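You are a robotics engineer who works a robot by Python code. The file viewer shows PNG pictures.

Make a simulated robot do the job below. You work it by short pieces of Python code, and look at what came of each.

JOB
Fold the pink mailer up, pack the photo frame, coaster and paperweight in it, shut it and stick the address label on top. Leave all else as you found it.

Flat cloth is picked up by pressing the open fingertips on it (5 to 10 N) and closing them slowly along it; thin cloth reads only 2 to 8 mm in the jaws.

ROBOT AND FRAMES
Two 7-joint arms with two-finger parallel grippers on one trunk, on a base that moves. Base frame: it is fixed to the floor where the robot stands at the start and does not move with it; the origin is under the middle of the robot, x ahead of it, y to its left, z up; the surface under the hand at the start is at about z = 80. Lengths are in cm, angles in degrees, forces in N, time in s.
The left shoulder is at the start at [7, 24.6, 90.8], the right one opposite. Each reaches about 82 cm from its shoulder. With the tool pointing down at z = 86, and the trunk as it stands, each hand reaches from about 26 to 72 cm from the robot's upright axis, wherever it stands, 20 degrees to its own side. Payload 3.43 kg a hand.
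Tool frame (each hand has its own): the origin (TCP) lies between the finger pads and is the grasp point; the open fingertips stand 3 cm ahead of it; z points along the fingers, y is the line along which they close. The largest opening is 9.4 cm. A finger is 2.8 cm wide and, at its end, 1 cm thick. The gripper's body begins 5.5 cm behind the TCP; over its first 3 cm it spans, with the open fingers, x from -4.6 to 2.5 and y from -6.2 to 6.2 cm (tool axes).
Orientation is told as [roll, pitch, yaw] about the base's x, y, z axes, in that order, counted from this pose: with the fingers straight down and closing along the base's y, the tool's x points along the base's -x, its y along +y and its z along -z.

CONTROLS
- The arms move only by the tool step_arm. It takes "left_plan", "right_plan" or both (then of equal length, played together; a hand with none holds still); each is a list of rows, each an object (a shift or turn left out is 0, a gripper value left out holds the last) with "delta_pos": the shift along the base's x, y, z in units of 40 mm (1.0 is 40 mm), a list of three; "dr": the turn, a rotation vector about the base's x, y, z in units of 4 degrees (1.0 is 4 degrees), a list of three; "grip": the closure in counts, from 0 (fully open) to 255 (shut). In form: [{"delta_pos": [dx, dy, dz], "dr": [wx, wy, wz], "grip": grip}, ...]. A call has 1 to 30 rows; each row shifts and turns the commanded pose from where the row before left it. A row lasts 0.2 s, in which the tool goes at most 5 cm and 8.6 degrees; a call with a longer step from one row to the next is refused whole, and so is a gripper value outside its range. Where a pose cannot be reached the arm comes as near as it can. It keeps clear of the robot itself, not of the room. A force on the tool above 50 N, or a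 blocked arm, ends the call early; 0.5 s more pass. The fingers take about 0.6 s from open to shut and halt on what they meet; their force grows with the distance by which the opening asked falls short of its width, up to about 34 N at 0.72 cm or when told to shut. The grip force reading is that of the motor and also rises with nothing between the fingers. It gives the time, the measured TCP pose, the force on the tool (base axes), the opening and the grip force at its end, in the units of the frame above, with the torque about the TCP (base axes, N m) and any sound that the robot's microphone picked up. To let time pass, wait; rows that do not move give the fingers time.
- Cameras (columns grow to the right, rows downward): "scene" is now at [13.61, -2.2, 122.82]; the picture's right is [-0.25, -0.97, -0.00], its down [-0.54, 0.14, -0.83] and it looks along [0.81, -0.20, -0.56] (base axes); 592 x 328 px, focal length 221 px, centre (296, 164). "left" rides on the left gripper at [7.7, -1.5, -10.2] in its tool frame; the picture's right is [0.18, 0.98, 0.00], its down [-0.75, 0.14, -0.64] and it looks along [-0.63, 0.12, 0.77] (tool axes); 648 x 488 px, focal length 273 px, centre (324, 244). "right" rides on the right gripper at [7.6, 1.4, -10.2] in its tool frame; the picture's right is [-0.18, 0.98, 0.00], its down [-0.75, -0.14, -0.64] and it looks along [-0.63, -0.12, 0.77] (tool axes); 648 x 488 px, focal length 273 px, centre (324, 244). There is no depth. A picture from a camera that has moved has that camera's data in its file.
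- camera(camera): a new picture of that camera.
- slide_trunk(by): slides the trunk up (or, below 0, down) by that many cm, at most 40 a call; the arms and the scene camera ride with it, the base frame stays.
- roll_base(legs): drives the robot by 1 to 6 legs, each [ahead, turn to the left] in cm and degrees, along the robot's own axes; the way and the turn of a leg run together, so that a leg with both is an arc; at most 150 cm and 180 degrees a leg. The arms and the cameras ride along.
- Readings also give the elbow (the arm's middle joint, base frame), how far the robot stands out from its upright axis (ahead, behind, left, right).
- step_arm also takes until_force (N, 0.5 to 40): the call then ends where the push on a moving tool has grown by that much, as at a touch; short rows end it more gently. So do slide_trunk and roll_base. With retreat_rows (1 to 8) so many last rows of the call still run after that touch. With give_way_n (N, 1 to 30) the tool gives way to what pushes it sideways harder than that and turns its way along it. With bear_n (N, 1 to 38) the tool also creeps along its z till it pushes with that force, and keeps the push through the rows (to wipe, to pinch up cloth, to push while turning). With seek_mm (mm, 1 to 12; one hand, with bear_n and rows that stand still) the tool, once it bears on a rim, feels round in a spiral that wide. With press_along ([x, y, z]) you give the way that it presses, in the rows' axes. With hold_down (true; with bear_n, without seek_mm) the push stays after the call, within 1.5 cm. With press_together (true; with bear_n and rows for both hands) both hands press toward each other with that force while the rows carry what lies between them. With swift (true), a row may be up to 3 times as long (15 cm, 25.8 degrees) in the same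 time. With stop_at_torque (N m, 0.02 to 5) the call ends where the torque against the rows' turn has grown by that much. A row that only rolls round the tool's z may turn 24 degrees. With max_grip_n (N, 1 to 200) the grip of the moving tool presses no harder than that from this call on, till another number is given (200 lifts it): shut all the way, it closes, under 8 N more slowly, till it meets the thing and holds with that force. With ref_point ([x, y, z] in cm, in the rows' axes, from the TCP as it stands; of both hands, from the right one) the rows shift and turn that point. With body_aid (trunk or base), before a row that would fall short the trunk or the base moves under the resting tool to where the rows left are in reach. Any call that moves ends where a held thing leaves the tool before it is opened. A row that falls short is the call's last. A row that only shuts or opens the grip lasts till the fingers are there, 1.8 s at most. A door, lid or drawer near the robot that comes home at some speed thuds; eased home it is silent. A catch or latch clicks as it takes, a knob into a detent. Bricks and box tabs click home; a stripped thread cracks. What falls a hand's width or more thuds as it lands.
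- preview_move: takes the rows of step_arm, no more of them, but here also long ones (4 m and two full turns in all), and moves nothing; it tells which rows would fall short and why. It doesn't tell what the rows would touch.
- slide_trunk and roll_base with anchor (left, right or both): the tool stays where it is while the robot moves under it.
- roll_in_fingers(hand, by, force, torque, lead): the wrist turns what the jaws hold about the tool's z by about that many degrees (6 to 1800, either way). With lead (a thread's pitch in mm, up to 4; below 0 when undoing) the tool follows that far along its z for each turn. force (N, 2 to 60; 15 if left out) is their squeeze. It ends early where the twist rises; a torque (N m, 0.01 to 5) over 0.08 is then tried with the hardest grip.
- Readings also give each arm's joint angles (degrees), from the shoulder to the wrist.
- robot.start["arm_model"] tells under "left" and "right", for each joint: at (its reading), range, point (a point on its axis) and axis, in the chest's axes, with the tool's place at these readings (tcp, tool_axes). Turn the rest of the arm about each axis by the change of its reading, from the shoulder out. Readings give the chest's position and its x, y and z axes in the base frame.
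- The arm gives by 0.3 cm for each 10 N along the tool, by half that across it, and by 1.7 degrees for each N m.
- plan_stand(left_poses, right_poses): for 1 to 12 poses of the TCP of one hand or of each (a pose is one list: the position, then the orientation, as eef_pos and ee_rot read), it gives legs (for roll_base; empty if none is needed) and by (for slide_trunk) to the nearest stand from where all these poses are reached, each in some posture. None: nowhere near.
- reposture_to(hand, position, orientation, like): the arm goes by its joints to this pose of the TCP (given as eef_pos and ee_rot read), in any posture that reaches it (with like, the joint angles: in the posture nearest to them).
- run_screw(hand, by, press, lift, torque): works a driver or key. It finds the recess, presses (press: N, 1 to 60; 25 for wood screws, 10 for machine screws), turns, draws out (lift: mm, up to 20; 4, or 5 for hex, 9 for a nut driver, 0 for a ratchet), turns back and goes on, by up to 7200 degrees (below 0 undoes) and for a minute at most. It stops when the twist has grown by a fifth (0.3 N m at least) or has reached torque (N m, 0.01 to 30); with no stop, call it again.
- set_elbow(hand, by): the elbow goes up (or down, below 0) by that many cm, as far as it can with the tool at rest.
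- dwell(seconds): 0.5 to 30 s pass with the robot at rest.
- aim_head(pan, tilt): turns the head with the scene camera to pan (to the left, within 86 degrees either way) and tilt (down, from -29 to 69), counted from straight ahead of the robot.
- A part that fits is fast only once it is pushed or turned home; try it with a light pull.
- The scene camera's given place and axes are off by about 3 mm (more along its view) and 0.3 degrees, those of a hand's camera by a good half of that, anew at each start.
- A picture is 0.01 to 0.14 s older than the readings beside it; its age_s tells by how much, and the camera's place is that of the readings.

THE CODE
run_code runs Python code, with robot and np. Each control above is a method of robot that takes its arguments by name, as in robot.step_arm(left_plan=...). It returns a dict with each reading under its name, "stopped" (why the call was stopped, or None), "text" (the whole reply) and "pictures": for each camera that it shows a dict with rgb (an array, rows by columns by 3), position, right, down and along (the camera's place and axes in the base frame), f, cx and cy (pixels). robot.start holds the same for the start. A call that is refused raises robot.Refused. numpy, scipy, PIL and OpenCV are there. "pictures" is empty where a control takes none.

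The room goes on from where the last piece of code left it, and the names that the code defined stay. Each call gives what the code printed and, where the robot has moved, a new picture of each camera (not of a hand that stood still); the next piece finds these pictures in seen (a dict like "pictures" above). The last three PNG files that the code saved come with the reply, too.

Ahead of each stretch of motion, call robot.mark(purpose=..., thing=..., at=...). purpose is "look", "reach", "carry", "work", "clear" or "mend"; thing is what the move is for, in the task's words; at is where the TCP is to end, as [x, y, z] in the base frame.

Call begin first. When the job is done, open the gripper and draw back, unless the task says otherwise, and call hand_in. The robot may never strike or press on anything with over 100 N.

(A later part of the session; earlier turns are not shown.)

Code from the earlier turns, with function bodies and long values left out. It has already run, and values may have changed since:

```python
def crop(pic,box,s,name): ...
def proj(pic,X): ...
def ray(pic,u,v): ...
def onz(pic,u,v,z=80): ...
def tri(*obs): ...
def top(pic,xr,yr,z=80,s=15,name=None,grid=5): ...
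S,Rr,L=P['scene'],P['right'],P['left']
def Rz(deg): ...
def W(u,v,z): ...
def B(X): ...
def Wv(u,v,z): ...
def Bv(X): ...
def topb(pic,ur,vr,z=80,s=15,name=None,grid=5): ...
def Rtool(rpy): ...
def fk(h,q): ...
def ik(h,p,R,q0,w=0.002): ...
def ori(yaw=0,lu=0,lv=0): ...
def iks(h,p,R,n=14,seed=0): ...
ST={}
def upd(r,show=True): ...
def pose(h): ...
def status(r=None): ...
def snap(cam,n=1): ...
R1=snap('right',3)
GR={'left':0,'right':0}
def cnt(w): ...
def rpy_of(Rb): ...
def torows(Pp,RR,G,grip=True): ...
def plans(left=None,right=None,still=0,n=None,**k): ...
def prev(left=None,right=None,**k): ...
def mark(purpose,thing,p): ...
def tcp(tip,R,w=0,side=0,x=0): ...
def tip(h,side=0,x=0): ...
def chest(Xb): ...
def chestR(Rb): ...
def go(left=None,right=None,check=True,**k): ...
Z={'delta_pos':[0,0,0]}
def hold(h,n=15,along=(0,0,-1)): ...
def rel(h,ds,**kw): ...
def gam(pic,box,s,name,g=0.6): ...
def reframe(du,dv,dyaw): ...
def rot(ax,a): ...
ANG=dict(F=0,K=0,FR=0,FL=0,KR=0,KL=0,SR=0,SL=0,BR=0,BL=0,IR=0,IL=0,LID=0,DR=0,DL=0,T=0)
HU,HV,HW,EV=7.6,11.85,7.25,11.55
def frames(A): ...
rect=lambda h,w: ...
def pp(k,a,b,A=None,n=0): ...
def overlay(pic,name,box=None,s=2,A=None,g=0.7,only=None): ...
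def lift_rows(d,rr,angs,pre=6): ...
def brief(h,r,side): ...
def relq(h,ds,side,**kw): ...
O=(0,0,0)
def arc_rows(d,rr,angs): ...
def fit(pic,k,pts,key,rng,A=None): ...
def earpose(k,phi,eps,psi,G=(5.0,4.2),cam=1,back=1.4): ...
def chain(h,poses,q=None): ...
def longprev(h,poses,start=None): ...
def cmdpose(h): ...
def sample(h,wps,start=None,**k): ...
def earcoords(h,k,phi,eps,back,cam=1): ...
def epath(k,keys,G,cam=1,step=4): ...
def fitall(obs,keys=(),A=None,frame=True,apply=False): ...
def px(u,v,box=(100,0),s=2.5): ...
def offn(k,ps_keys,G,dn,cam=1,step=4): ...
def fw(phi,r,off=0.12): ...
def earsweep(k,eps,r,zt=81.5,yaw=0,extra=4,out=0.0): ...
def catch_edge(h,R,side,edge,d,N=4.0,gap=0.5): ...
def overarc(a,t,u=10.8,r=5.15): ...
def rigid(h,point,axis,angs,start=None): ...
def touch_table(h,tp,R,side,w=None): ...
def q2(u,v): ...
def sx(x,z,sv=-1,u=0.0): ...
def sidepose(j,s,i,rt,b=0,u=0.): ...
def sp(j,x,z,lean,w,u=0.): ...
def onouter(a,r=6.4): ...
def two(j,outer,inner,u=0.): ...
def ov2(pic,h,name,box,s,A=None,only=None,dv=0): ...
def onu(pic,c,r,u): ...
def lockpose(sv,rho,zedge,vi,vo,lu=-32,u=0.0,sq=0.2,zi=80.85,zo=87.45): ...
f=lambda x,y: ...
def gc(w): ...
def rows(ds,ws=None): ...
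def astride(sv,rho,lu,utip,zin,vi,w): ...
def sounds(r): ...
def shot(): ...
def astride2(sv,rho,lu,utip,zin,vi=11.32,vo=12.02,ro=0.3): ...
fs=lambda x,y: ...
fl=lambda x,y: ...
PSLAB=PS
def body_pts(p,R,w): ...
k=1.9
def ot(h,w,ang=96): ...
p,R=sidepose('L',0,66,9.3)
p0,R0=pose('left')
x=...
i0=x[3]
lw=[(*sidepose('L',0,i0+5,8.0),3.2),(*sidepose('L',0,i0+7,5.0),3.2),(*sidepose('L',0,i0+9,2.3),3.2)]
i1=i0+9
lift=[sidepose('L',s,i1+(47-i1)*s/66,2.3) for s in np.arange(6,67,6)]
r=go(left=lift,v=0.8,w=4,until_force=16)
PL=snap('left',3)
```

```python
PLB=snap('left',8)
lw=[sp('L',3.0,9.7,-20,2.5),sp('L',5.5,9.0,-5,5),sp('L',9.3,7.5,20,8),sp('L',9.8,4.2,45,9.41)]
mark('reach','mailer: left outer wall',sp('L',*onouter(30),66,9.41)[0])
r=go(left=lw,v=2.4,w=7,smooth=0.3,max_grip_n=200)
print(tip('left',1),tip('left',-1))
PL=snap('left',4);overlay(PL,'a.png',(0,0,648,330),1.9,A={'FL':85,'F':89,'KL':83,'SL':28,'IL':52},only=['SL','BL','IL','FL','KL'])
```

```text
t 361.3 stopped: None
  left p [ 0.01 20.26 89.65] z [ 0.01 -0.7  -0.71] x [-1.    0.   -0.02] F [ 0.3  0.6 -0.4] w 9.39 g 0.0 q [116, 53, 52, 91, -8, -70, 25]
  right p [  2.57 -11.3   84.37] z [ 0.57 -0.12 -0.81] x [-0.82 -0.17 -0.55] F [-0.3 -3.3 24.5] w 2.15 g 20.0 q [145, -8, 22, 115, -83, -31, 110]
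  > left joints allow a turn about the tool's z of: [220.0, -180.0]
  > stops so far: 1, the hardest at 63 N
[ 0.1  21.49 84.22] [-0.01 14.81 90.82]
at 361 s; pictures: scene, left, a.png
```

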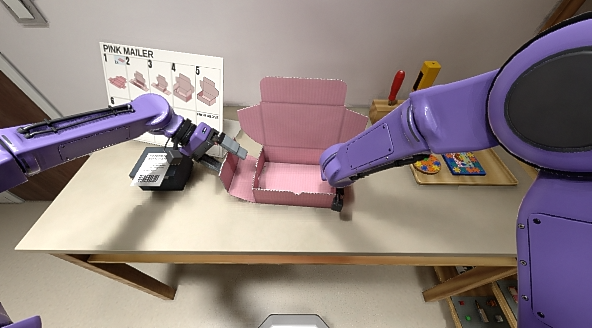

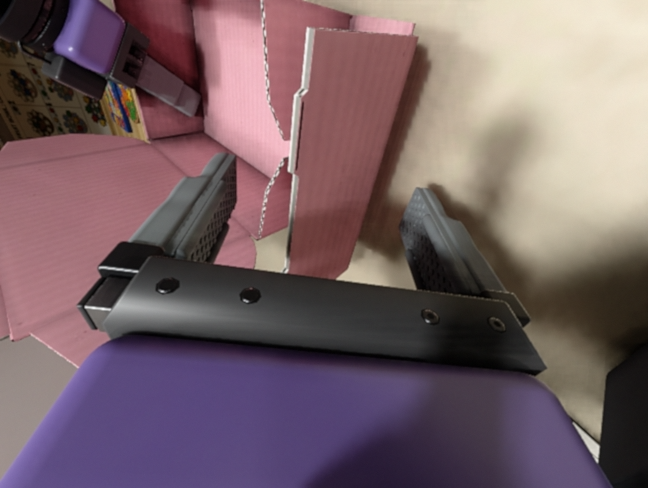

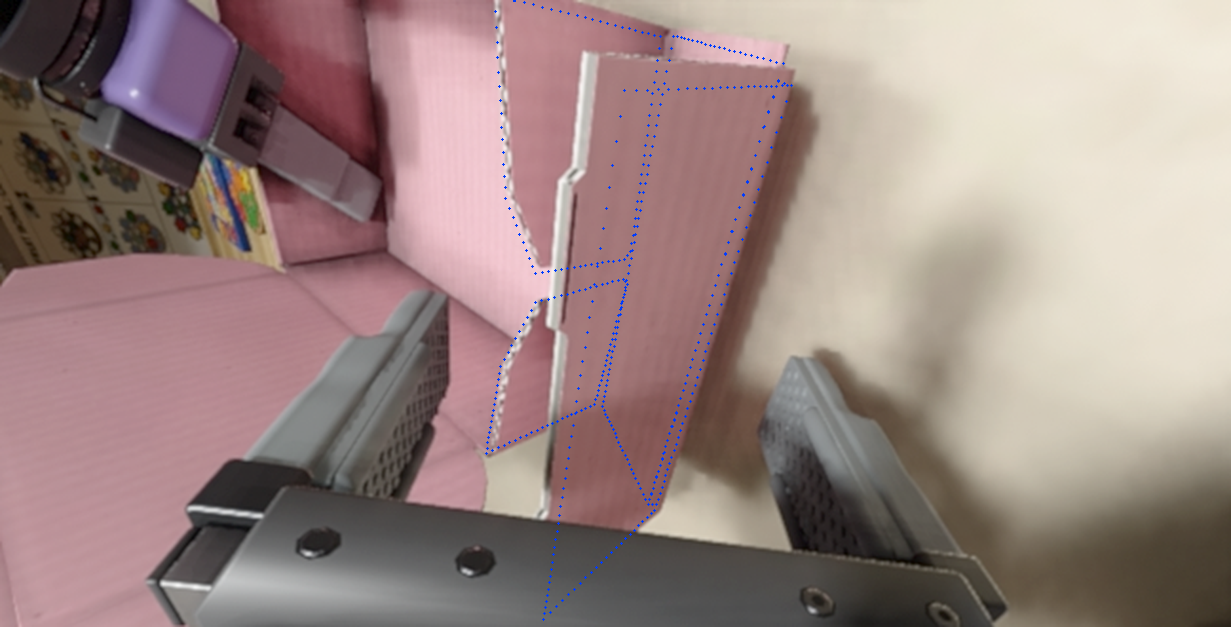

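```python
x=fitall([(PL,'IL',7.15,-7.05,591/k,53/k),(PL,'IL',0,-7.35,794/k,70/k),(PL,'SL',7.25,-7.7,788/k,44/k),(PL,'IL',0,7.35,660/k,510/k),(PL,'SL',0,-7.7,670/k,35/k),(PL,'FL',7.3,5.4,540/k,268/k),(PL,'KL',7.3,5.4,542/k,303/k),(PL,'KL',0,7.05,489/k,455/k)],keys=('SL','IL','KL','FL'),A={'SL':30,'IL':52,'BL':3,'FL':84,'F':88,'KL':83})
A={'SL':x[3],'IL':x[4],'BL':3}
e=pp('IL',7.2,0,A);print('edge',e[1]-HV,e[2]-80,'crease',pp('IL',0,0,A)[1:]-[HV,80])
def clear(x_,z_,lean,w=9.4,e=e):
    p,R,w=sp('L',x_,z_,lean,w);q=R.T@(e-p);return 'upper finger gap %.2f palm gap %.2f'%(q[1]+w/2-0.11,q[2]+5.5)
for a in [(8.8,3.2,55),(7.4,2.8,62),(*onouter(x[3]-4),64),(*onouter(x[3]),64)]: print(np.round(a,2),clear(*a))
for s,lean in [(40,66),(50,66),(60,65),(70,63),(80,61),(87,60)]:
    print(s,clear(*onouter(s),lean,e=pp('IL',7.2,0,{**A,'SL':s})),pp('IL',7.2,0,{**A,'SL':s})[1:]-[HV,80])
```

```text
du,dv,dyaw [0.2  0.09 1.56] {'SL': np.float64(27.5), 'IL': np.float64(54.7), 'KL': np.float64(81.0), 'FL': np.float64(82.9)} res [ 0.  -0.2 -0.  -0.8 -1.1  2.   1.2 -0.7  1.  -2.3 -0.4  1.2 -0.3  0.3  0.6 -0.2]
edge 7.594120506182927 10.934037035343607 crease [6.99 3.76]
[ 8.8  3.2 55. ] upper finger gap 2.26 palm gap 5.05
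[ 7.4  2.8 62. ] upper finger gap 2.20 palm gap 4.51
[ 5.91  2.54 64.  ] upper finger gap 2.49 palm gap 3.31
[ 5.72  2.95 64.  ] upper finger gap 2.93 palm gap 3.32
40 upper finger gap 1.84 palm gap 5.07 [ 5.07 12.32]
50 upper finger gap 1.36 palm gap 6.42 [ 2.87 13.01]
60 upper finger gap 1.13 palm gap 7.68 [ 0.58 13.31]
70 upper finger gap 1.09 palm gap 8.83 [-1.73 13.21]
80 upper finger gap 1.22 palm gap 9.97 [-3.98 12.71]
87 upper finger gap 1.42 palm gap 10.80 [-5.49 12.13]
at 361 s; pictures: none, as the robot has not moved
```

```python
reframe(0.17,0.08,1.45)
lw=[sp('L',8.7,3.1,55,9.41),sp('L',7.3,2.6,62,9.41),sp('L',*onouter(24),64,9.41)]+[sp('L',*onouter(s),l,9.41) for s,l in[(32,65),(40,66),(50,66),(60,65),(70,63),(80,61),(87,60)]]
mark('work','mailer: left side up',lw[-1][0])
r=go(left=lw,v=1.0,w=4,until_force=12)
print(tip('left',1),tip('left',-1))
PL=snap('left',4);overlay(PL,'a.png',(0,0,648,330),1.9,A={'FL':89,'F':89,'KL':89,'SL':87,'IL':55,'BL':3},only=['SL','BL','IL','F','K'])
```

```text
t 366.3 stopped: None
  left p [-0.12 12.68 92.  ] z [-0.   -0.87 -0.5 ] x [-1.  0.  0.] F [-0.6  0.3 -0.7] w 9.39 g 0.0 q [109, 51, 59, 94, 2, -62, 18]
  right p [  2.09 -11.43  84.37] z [ 0.57 -0.13 -0.81] x [-0.82 -0.15 -0.55] F [-1.1 -2.3 25.5] w 2.15 g 19.9 q [145, -8, 22, 115, -83, -31, 111]
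  > left joints allow a turn about the tool's z of: [230.0, -180.0]
  > stops so far: 1, the hardest at 63 N
[-0.13 12.43 86.43] [-0.14  7.74 94.57]
at 366 s; pictures: scene, left, a.png
```

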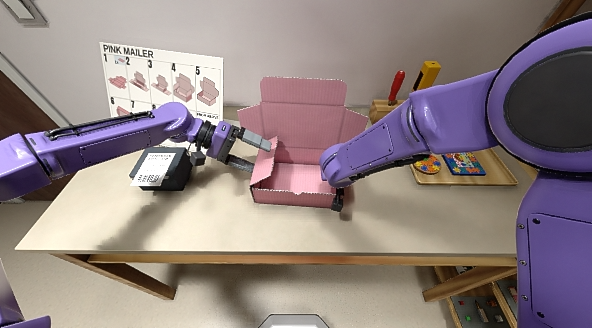

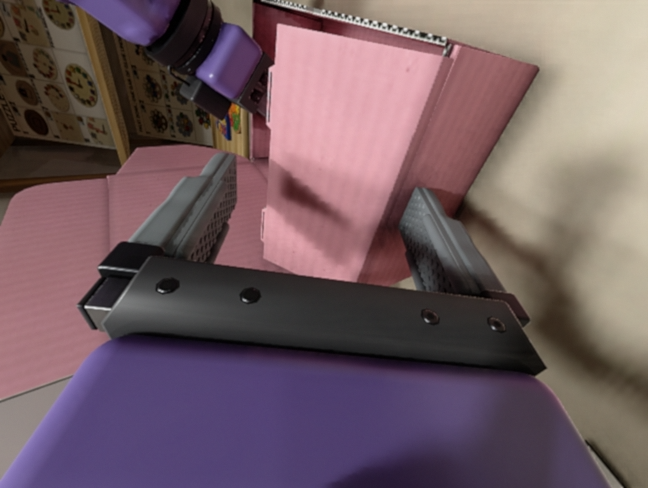

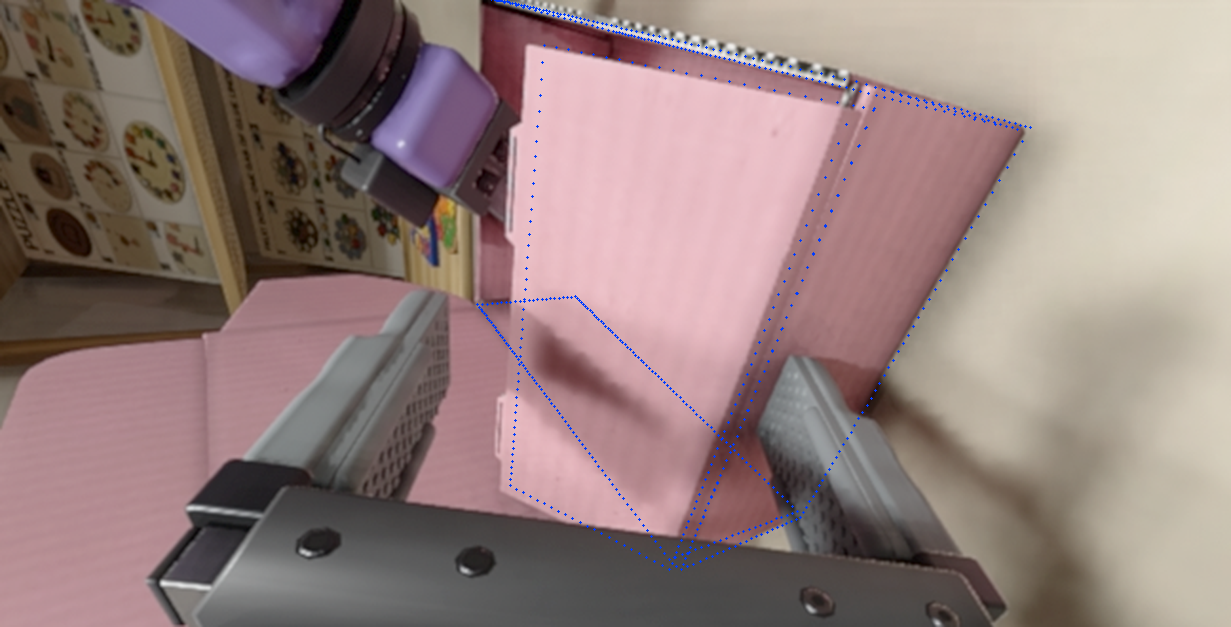

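```python
pathL=[((0.55,6.35),(-3.3,12.5)),((0.52,6.35),(-3.5,11.4)),((0.48,6.35),(-4.3,10.3)),((0.42,6.3),(-4.75,9.0)),((0.4,6.2),(-4.85,7.7)),((0.42,5.6),(-4.55,6.25)),((0.46,4.7),(-4.1,5.1)),((0.46,3.7),(-3.4,4.0))]
lw=[two('L',a,b) for a,b in pathL]
mark('work','mailer: left inner wall down',lw[-1][0])
r=go(left=lw,v=0.9,w=4,until_force=14)
print(tip('left',1),tip('left',-1),sounds(r))
PL=snap('left',4);overlay(PL,'a.png',(100,0,548,300),2.6,A={'FL':89,'F':88,'KL':89,'SL':90,'IL':118,'BL':22},only=['SL','BL','IL','F','K'])
```

```text
t 370.8 stopped: None
  left p [ 0.13 10.55 87.02] z [ 0.   -0.08 -1.  ] x [-1.  0. -0.] F [0.1 0.9 2.4] w 3.85 g 1.4 q [131, 14, 37, 93, -22, -64, 56]
  right p [  2.1  -11.44  84.37] z [ 0.57 -0.13 -0.81] x [-0.82 -0.15 -0.55] F [ 0.7 -0.7 23.3] w 2.15 g 19.6 q [145, -8, 22, 115, -83, -31, 110]
  > left joints allow a turn about the tool's z of: [260.0, -150.0]
  > stops so far: 1, the hardest at 63 N
[ 0.14 12.22 83.87] [ 0.14  8.38 84.19] []
at 371 s; pictures: scene, left, a.png
```

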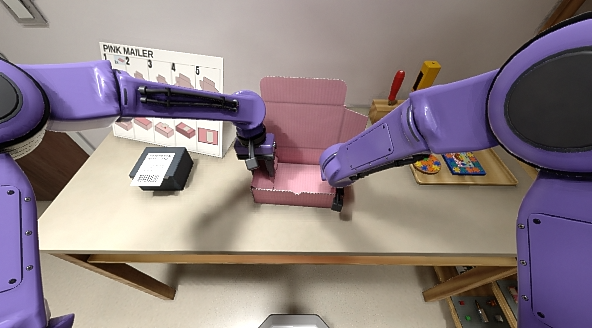

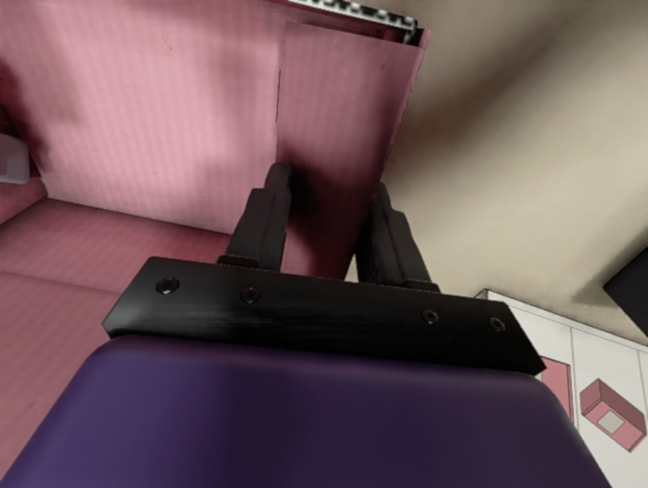

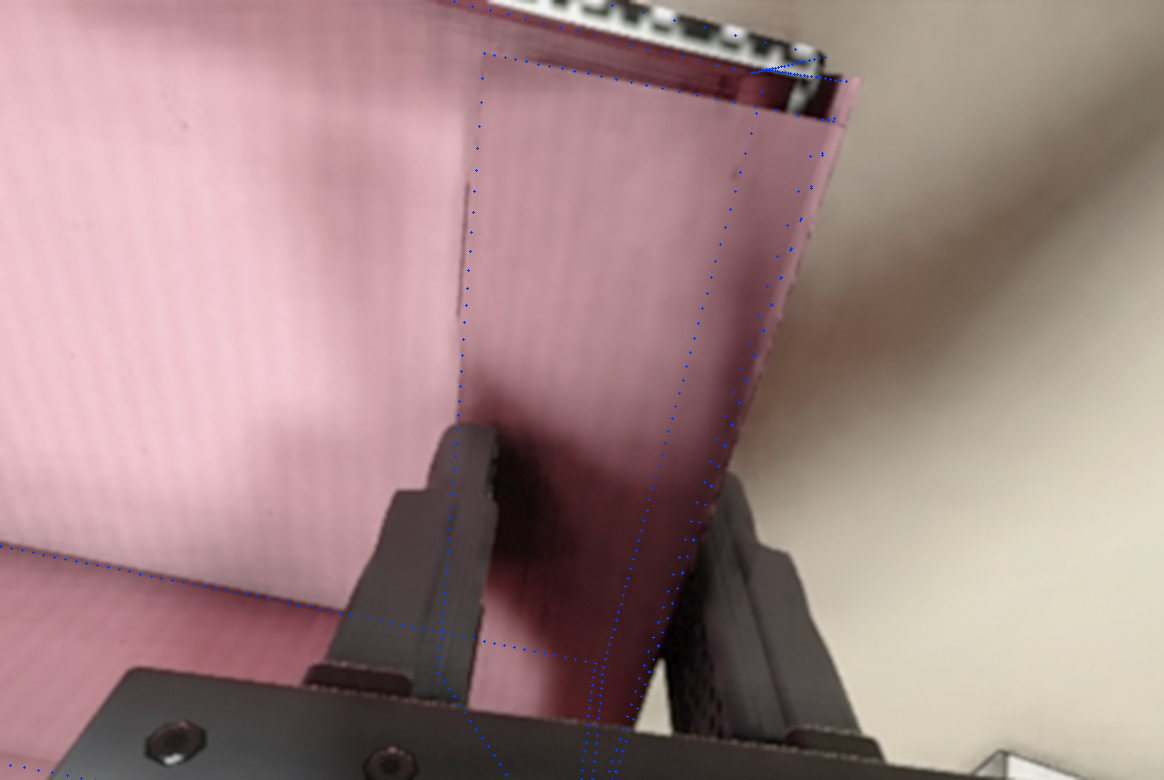

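```python
kw=dict(vo=11.88)
lw=[two('L',(0.45,3.0),(-2.5,3.2)),astride2(1,3,-8,0.7,82.7,vi=10.15,**kw),astride2(1,7,-16,1.4,82.4,vi=10.7,**kw),astride2(1,11,-26,2.1,82.3,vi=10.98,**kw),astride2(1,14,-35,2.8,82.35,vi=11.08,**kw)]
for p,R,w in lw:
    e=p+R@np.array([2.6,0,-5.65]);y=R[:,1];print(p,round(w,2),'edge z',(e[2]+(11.3-e[1])/y[1]*y[2]).round(2),'cam',p+R@[7.7,-1.5,-10.2])
mark('work','mailer: left inner wall against the ears',lw[-1][0])
r=go(left=lw,v=0.6,w=3.5,until_force=16)
print(tip('left',-1),Bv(r['left_torque']),sounds(r))
PL=snap('left',4)
g=dict(PL);g['rgb']=(255*np.clip(PL['rgb']/170.,0,1)**0.55).astype(np.uint8);crop(g,(200,60,600,320),2.6,'a.png')
```

```text
[ 0.   11.03 86.09] 2.96 edge z 91.74 cam [-7.7  10.22 96.37]
[ 0.28 11.12 85.73] 2.28 edge z 90.98 cam [-8.76  9.15 94.66]
[ 0.57 11.36 85.39] 2.11 edge z 90.13 cam [-9.64  8.94 92.83]
[ 0.78 11.48 85.16] 2.23 edge z 89.14 cam [-10.61   8.9   90.56]
[ 1.08 11.52 85.03] 2.42 edge z 88.21 cam [-11.08   9.11  88.49]
t 374.8 stopped: None
  left p [ 0.75 11.42 85.3 ] z [ 0.57  0.2  -0.8 ] x [-0.82  0.13 -0.55] F [-0.1  0.6  4.3] w 2.59 g 5.4 q [143, -5, 27, 113, -82, -38, 105]
  right p [  2.08 -11.45  84.35] z [ 0.57 -0.13 -0.81] x [-0.82 -0.15 -0.55] F [-1.3 -2.8 28.3] w 2.15 g 19.7 q [145, -8, 22, 115, -83, -31, 110]
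  > left joints allow a turn about the tool's z of: [280.0, -60.0]
  > stops so far: 1, the hardest at 63 N
[ 2.46 10.75 82.6 ] [-0.3   0.2  -0.19] []
at 375 s; pictures: scene, left, a.png
```

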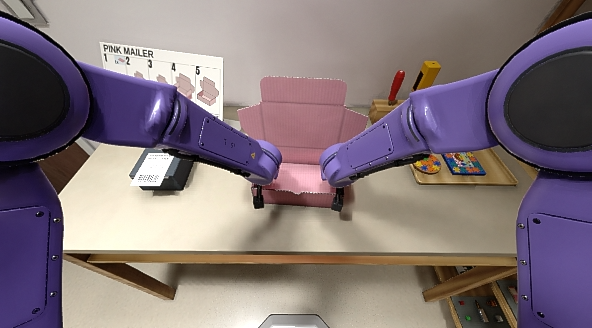

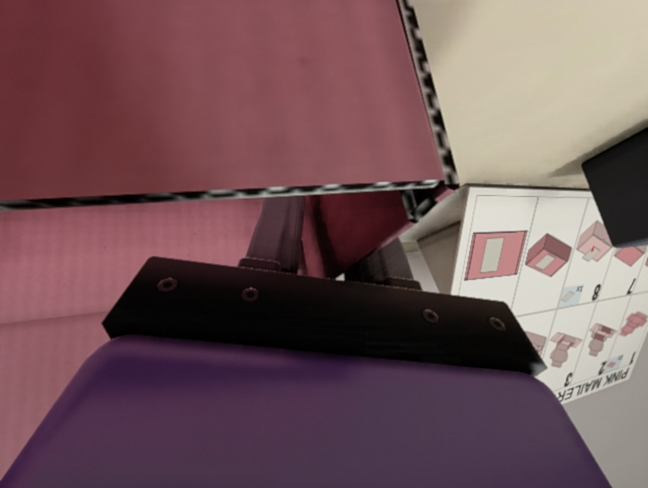

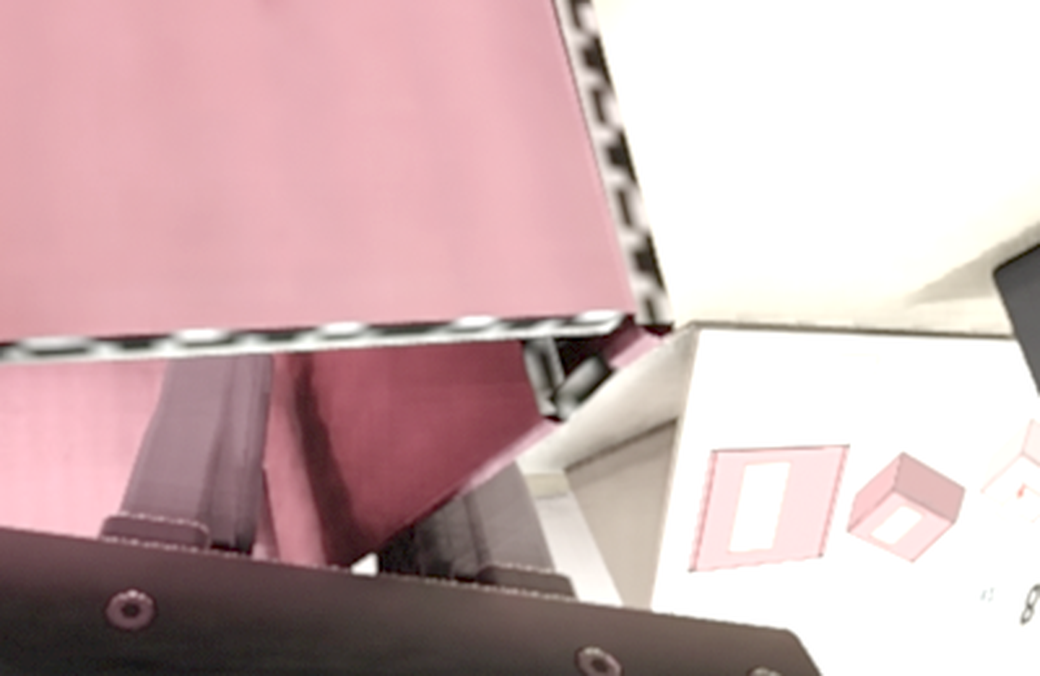

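```python
r=upd(robot.step_arm(left_plan=[{'grip':255,'delta_pos':(Wv(0,0.12,0)/4).tolist()}]+[Z],max_grip_n=12),False);GR['left']=255
print(ST['left_gripper_width'],ST['left_finger_force'],Bv(ST['left_contact_force']),tip('left',-1),sounds(r))
mark('work','mailer: left inner wall, top down',pose('left')[0]-[0,0,0.9])
r=rel('left',[[0,0,-0.3]]*2+[[0,0,-0.2]]*7+[O]*2,until_force=32)
print(tip('left',-1),Bv(r['left_torque']),sounds(r))
PL=snap('left',4)
g=dict(PL);g['rgb']=(255*np.clip(PL['rgb']/170.,0,1)**0.55).astype(np.uint8);crop(g,(200,60,600,320),2.6,'a.png')
```

```text
2.4 10.5 [-0.28  0.65  2.7 ] [ 2.59 11.02 82.63] []
t 378.0 stopped: stopped in row 10 (left hand): the force on the tool changed by as much as was asked; the commanded pose now lies on the row's line, as far along as the tool got
  left p [ 0.86 11.65 84.67] z [ 0.56  0.17 -0.81] x [-0.83  0.12 -0.55] F [-3.5  0.7  5.2] w 2.3 g 10.3 q [143, -4, 26, 113, -84, -35, 106]
  right p [  2.14 -11.33  84.35] z [ 0.57 -0.13 -0.81] x [-0.82 -0.15 -0.55] F [ 1.6 -0.3 21.5] w 2.15 g 19.5 q [145, -8, 22, 115, -83, -31, 110]
  > left joints allow a turn about the tool's z of: [280.0, -60.0]
  > stops so far: 1, the hardest at 63 N
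  > stopped in row 10 (left hand): the force on the tool changed by as much as was asked; the commanded pose now lies on the row's line, as far along as the tool got
[ 2.53 11.02 82.  ] [-0.45  0.54  0.11] []
at 378 s; pictures: scene, left, a.png
```

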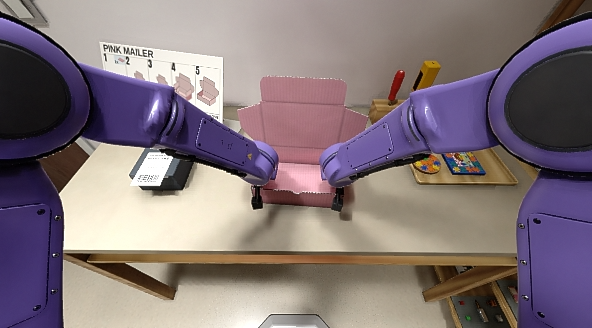

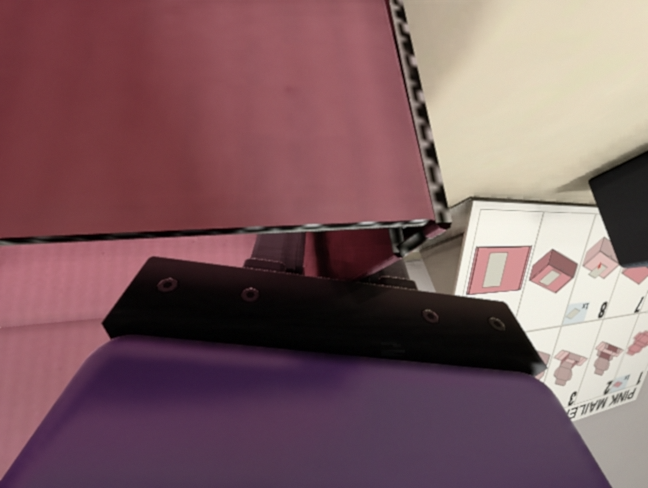

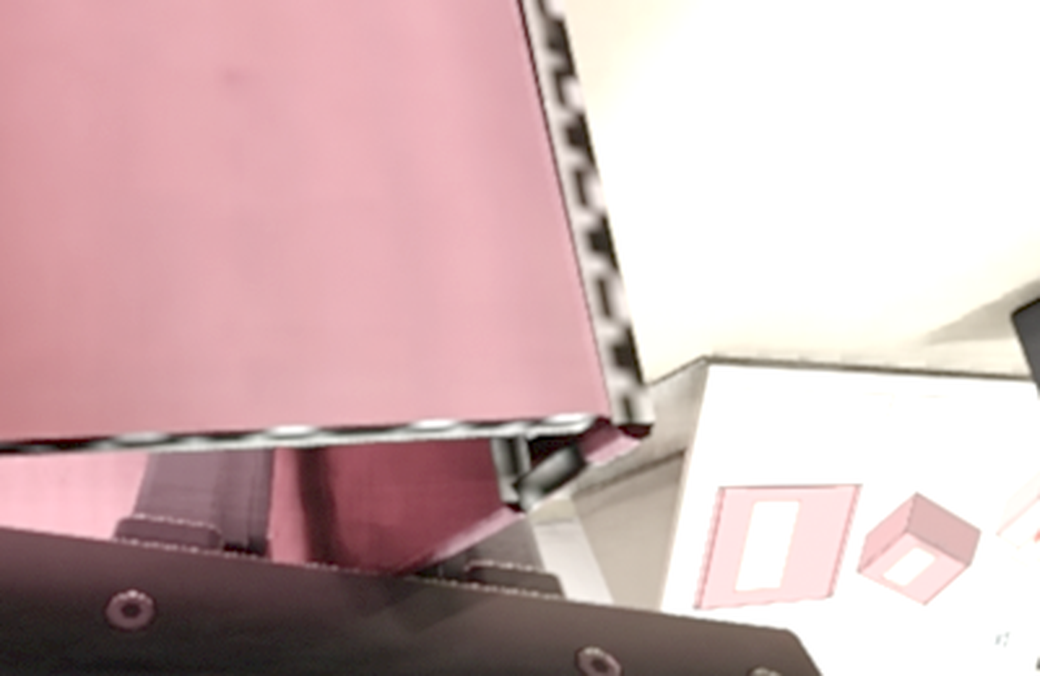

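```python
r=upd(robot.step_arm(left_plan=[{'grip':255,'delta_pos':[0,0,0.15/4]}]+[Z]*2,max_grip_n=24),False)
print(ST['left_gripper_width'],ST['left_finger_force'],Bv(ST['left_contact_force']),tip('left',-1),pose('left')[1][:,2],sounds(r))
PS=snap('scene',8)
overlay(PS,'b.png',(225,60,380,215),6,A={'F':88,'K':88},only=['F','K','LID','T'])
r=upd(robot.step_arm(left_plan=[{'grip':255}]+rows([[0,0,-0.25]]*5+[O]*4),max_grip_n=12,until_force=38))
print(tip('left',-1),Bv(r['left_torque']),sounds(r))
PL=snap('left',4)
g=dict(PL);g['rgb']=(255*np.clip(PL['rgb']/170.,0,1)**0.55).astype(np.uint8);crop(g,(200,60,600,320),2.6,'a.png')
```

```text
2.15 19.0 [-2.    2.35 -0.1 ] [ 2.57 11.03 82.  ] [ 0.56  0.15 -0.81] []
t 380.8 stopped: None
  left p [ 0.95 11.64 84.5 ] z [ 0.56  0.15 -0.81] x [-0.83  0.12 -0.55] F [-1.5  3.2 29.6] w 2.18 g 13.3 q [142, -4, 26, 113, -85, -34, 106]
  right p [  2.14 -11.35  84.34] z [ 0.57 -0.13 -0.81] x [-0.82 -0.15 -0.55] F [ 4.  -1.6 22.2] w 2.15 g 19.9 q [145, -8, 22, 115, -83, -31, 110]
  > left_mean force: [-0.67, 3.76, 30.08]
  > right_mean force: [3.85, -3.03, 23.6]
  > left joints allow a turn about the tool's z of: [280.0, -60.0]
  > stops so far: 1, the hardest at 63 N
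[ 2.62 11.02 81.85] [-0.84  0.87 -0.29] []
at 381 s; pictures: scene, b.png, a.png
```

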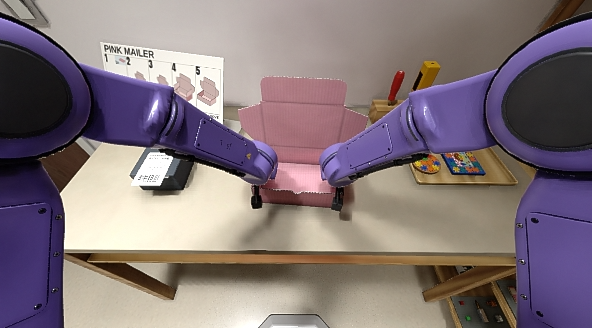

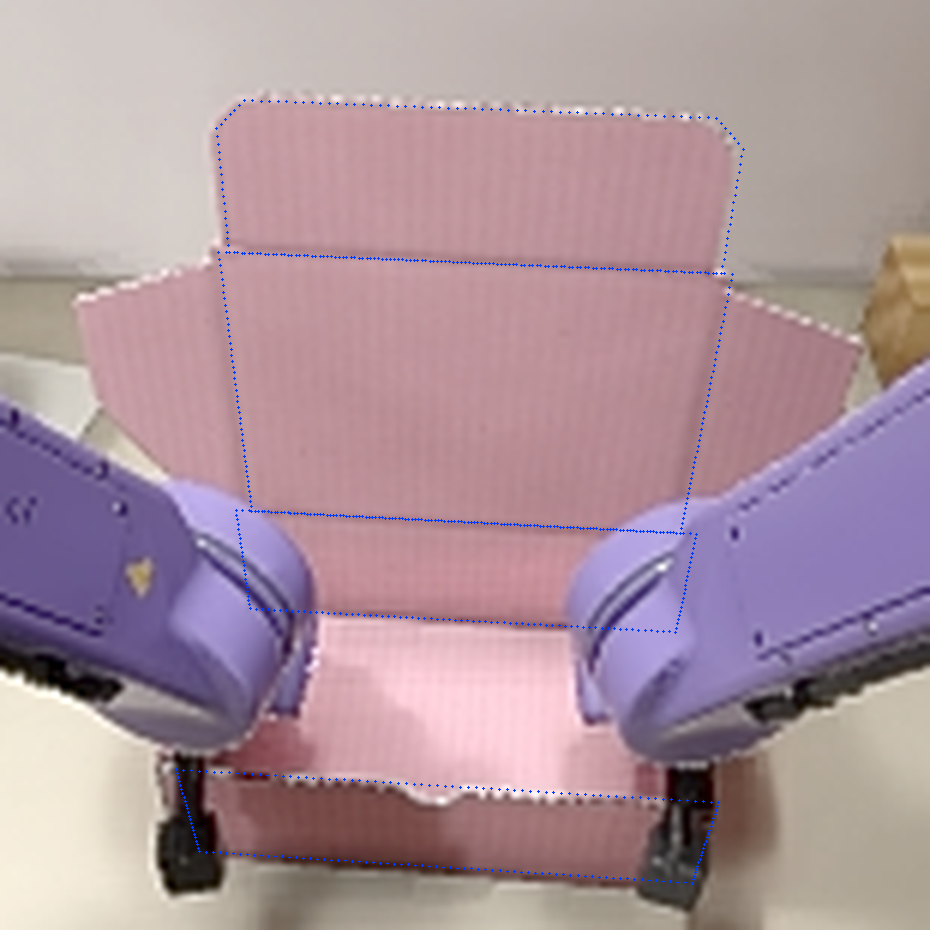

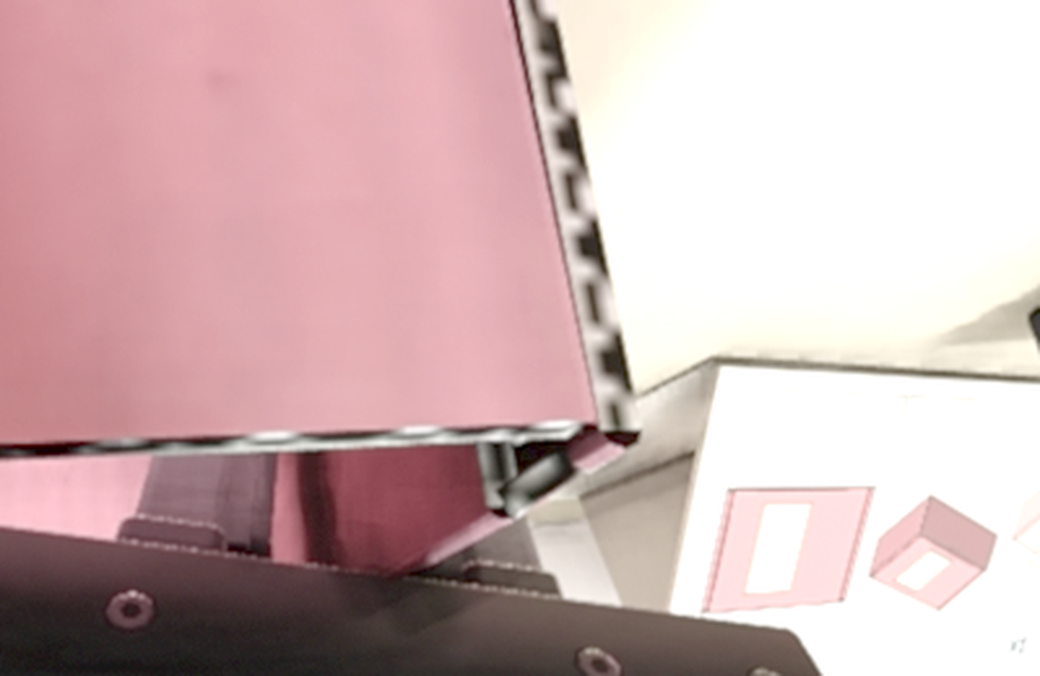

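```python
r=upd(robot.step_arm(left_plan=[{'grip':255}]+[Z]+rows([[0,0,-0.14]]*3+[O]*4),max_grip_n=6))
print(tip('left',-1),Bv(r['left_torque']),sounds(r))
PL=snap('left',4)
g=dict(PL);g['rgb']=(255*np.clip(PL['rgb']/170.,0,1)**0.55).astype(np.uint8);crop(g,(280,200,460,310),5.5,'a.png')
```

```text
t 382.7 stopped: None
  left p [ 0.9  11.73 84.24] z [ 0.55  0.16 -0.82] x [-0.84  0.13 -0.54] F [-0.7  3.6 32.1] w 2.39 g 7.2 q [142, -5, 26, 112, -83, -35, 104]
  right p [  2.13 -11.35  84.34] z [ 0.57 -0.13 -0.81] x [-0.82 -0.15 -0.55] F [ 4.4 -1.9 24.2] w 2.15 g 20.0 q [145, -8, 22, 115, -83, -31, 110]
  > left_mean force: [1.53, 3.66, 32.93]
  > right_mean force: [3.42, -2.43, 23.05]
  > left joints allow a turn about the tool's z of: [280.0, -60.0]
  > heard: click, click
  > stops so far: 1, the hardest at 63 N
[ 2.53 11.05 81.54] [-0.37  1.14  0.12] ['heard: click, click']
at 383 s; pictures: scene, left, a.png
```

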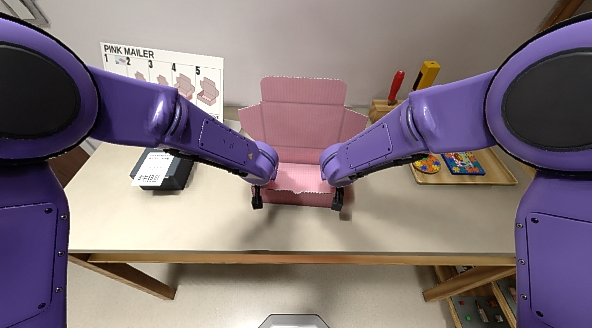

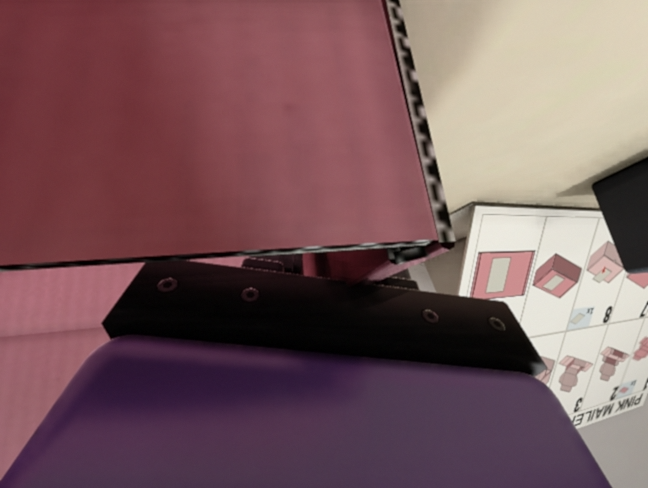

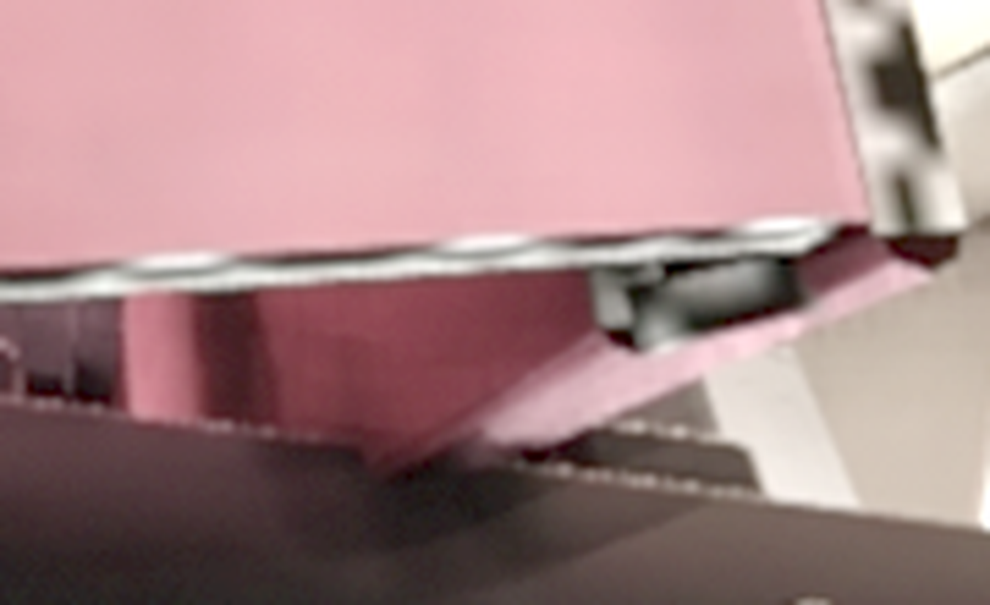

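```python
ANG.update(SL=90,BL=90,IL=90,FL=90,KL=90,F=88.5,K=88)
for n in('R1','S1','L1','S','Rr'): print(n,B(globals()[n]['position']))
crop(R1,(0,0,648,488),1.7,'a.png')
topb(R1,(-4,36),(-72,-28),z=81.2,s=24,name='b.png',grid=2)
topb(PSLAB,(-4,36),(-72,-28),z=81.2,s=24,name='c.png',grid=2)
```

```text
R1 [-13.95 -38.14 135.28]
S1 [-38.57  -1.45 134.47]
L1 [-16.32  -4.26 131.43]
S [-59.08  -2.69 122.82]
Rr [-29.22 -32.03 121.23]
at 383 s; pictures: a.png, b.png, c.png
```

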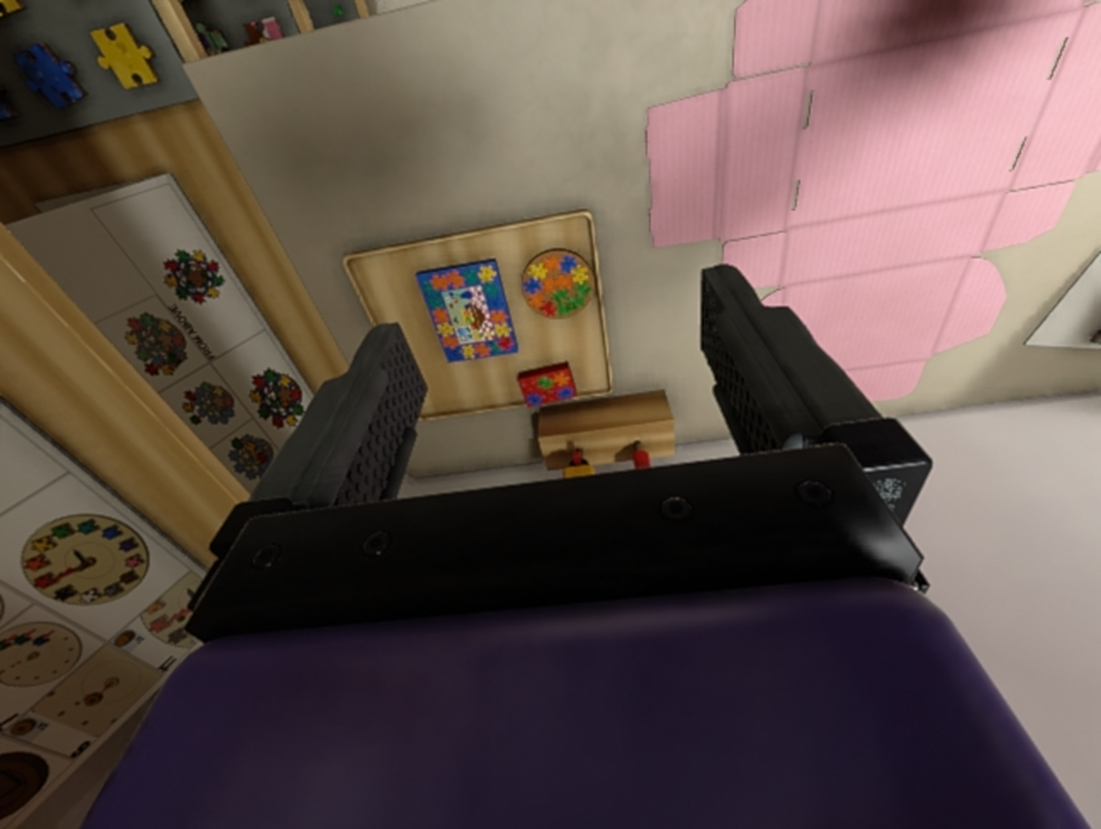

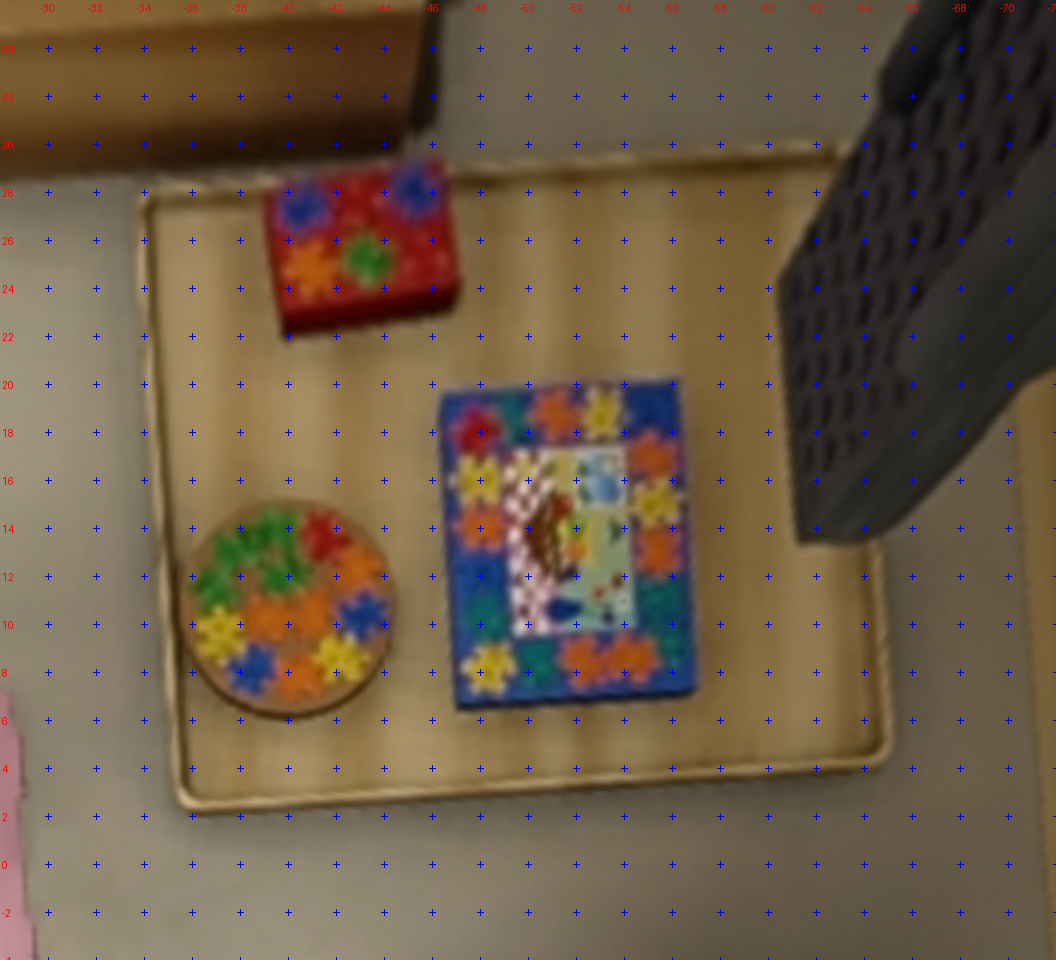

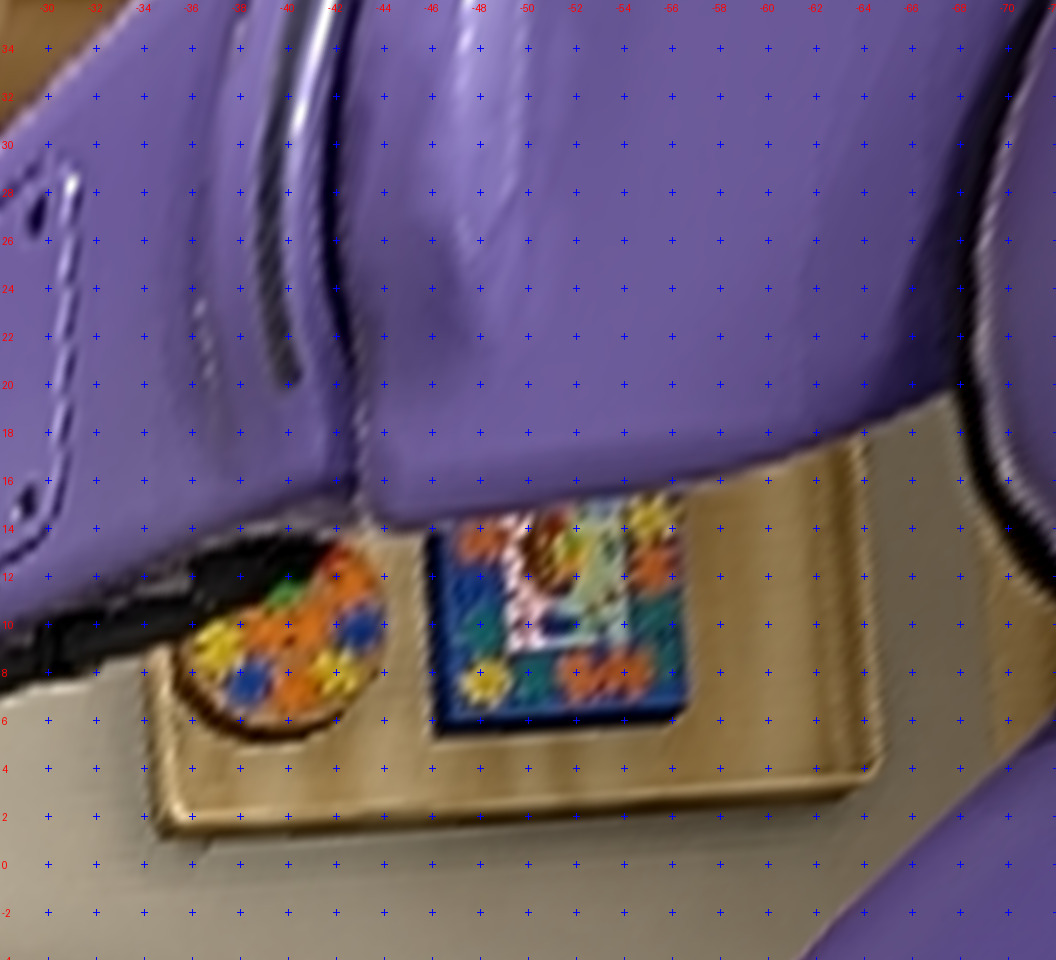

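```python
def dustsweep(j,th,a=5.0,b=7.6,out=0.0,A=None,lean=None):
    sv=1 if j=='L' else -1
    o,e1,e2,n=frames({**ANG,**(A or {}),'D'+j:th})['D'+j];n=-n
    lu=np.interp(th,[0,45,90,142],[5,0,-15,-32]);lv=np.interp(th,[0,45,90,142],[15,22,22,15])
    if lean is not None: lu,lv=lean
    R=ori(0,lu=lu,lv=sv*lv)
    c=o+a*e1+b*e2+(0.11+out)*n
    m=R.T@(-n);ax=np.array([1.4,1.1]);s=ax**2*m[:2]/np.linalg.norm(ax*m[:2])
    return c-R@np.array([s[0],s[1],3.0]),R
sw=[dustsweep('L',t) for t in(0,15,30,45,60,75,90,105,120,132,144)]
for p,R in sw[::2]: print((p+3*R[:,2]).round(1),end=' ')
pL,RL=pose('left')
Ra=ori(0,lu=-22,lv=2);Rb=ori(0,lu=-8,lv=14);Rc=ori(0,lu=0,lv=15)
app=[(pL+[-0.3,0,0.9],RL,3.6),(tcp([0.8,11.9,88.6],Ra),Ra,3.6),(tcp([2.5,15.5,96],Rb),Rb,0.5),(tcp([5.5,16.8,101.6],Rb),Rb,0),(tcp([10.7,16.9,101.4],Rc),Rc,0),dustsweep('L',0,out=0.9)]
longprev('left',[x[:2] for x in app]+sw)
# card's top right corner
PS=snap('scene',4)
print(B(tri((PSLAB,223,56),(S,*proj(S,W(14,27,102))))[0]))
crop(PSLAB,(90,30,260,170),6,'a.png')
```

```text
[ 9.6 15.7 94.8] [ 7.  15.5 94.9] [ 4.7 14.2 94.9] [ 3.3 11.9 94.8] [ 3.1  9.2 94.5] [ 4.1  7.3 94.3] every row is in reach
[60.86 42.53 89.  ]
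at 383 s; pictures: scene, a.png
```

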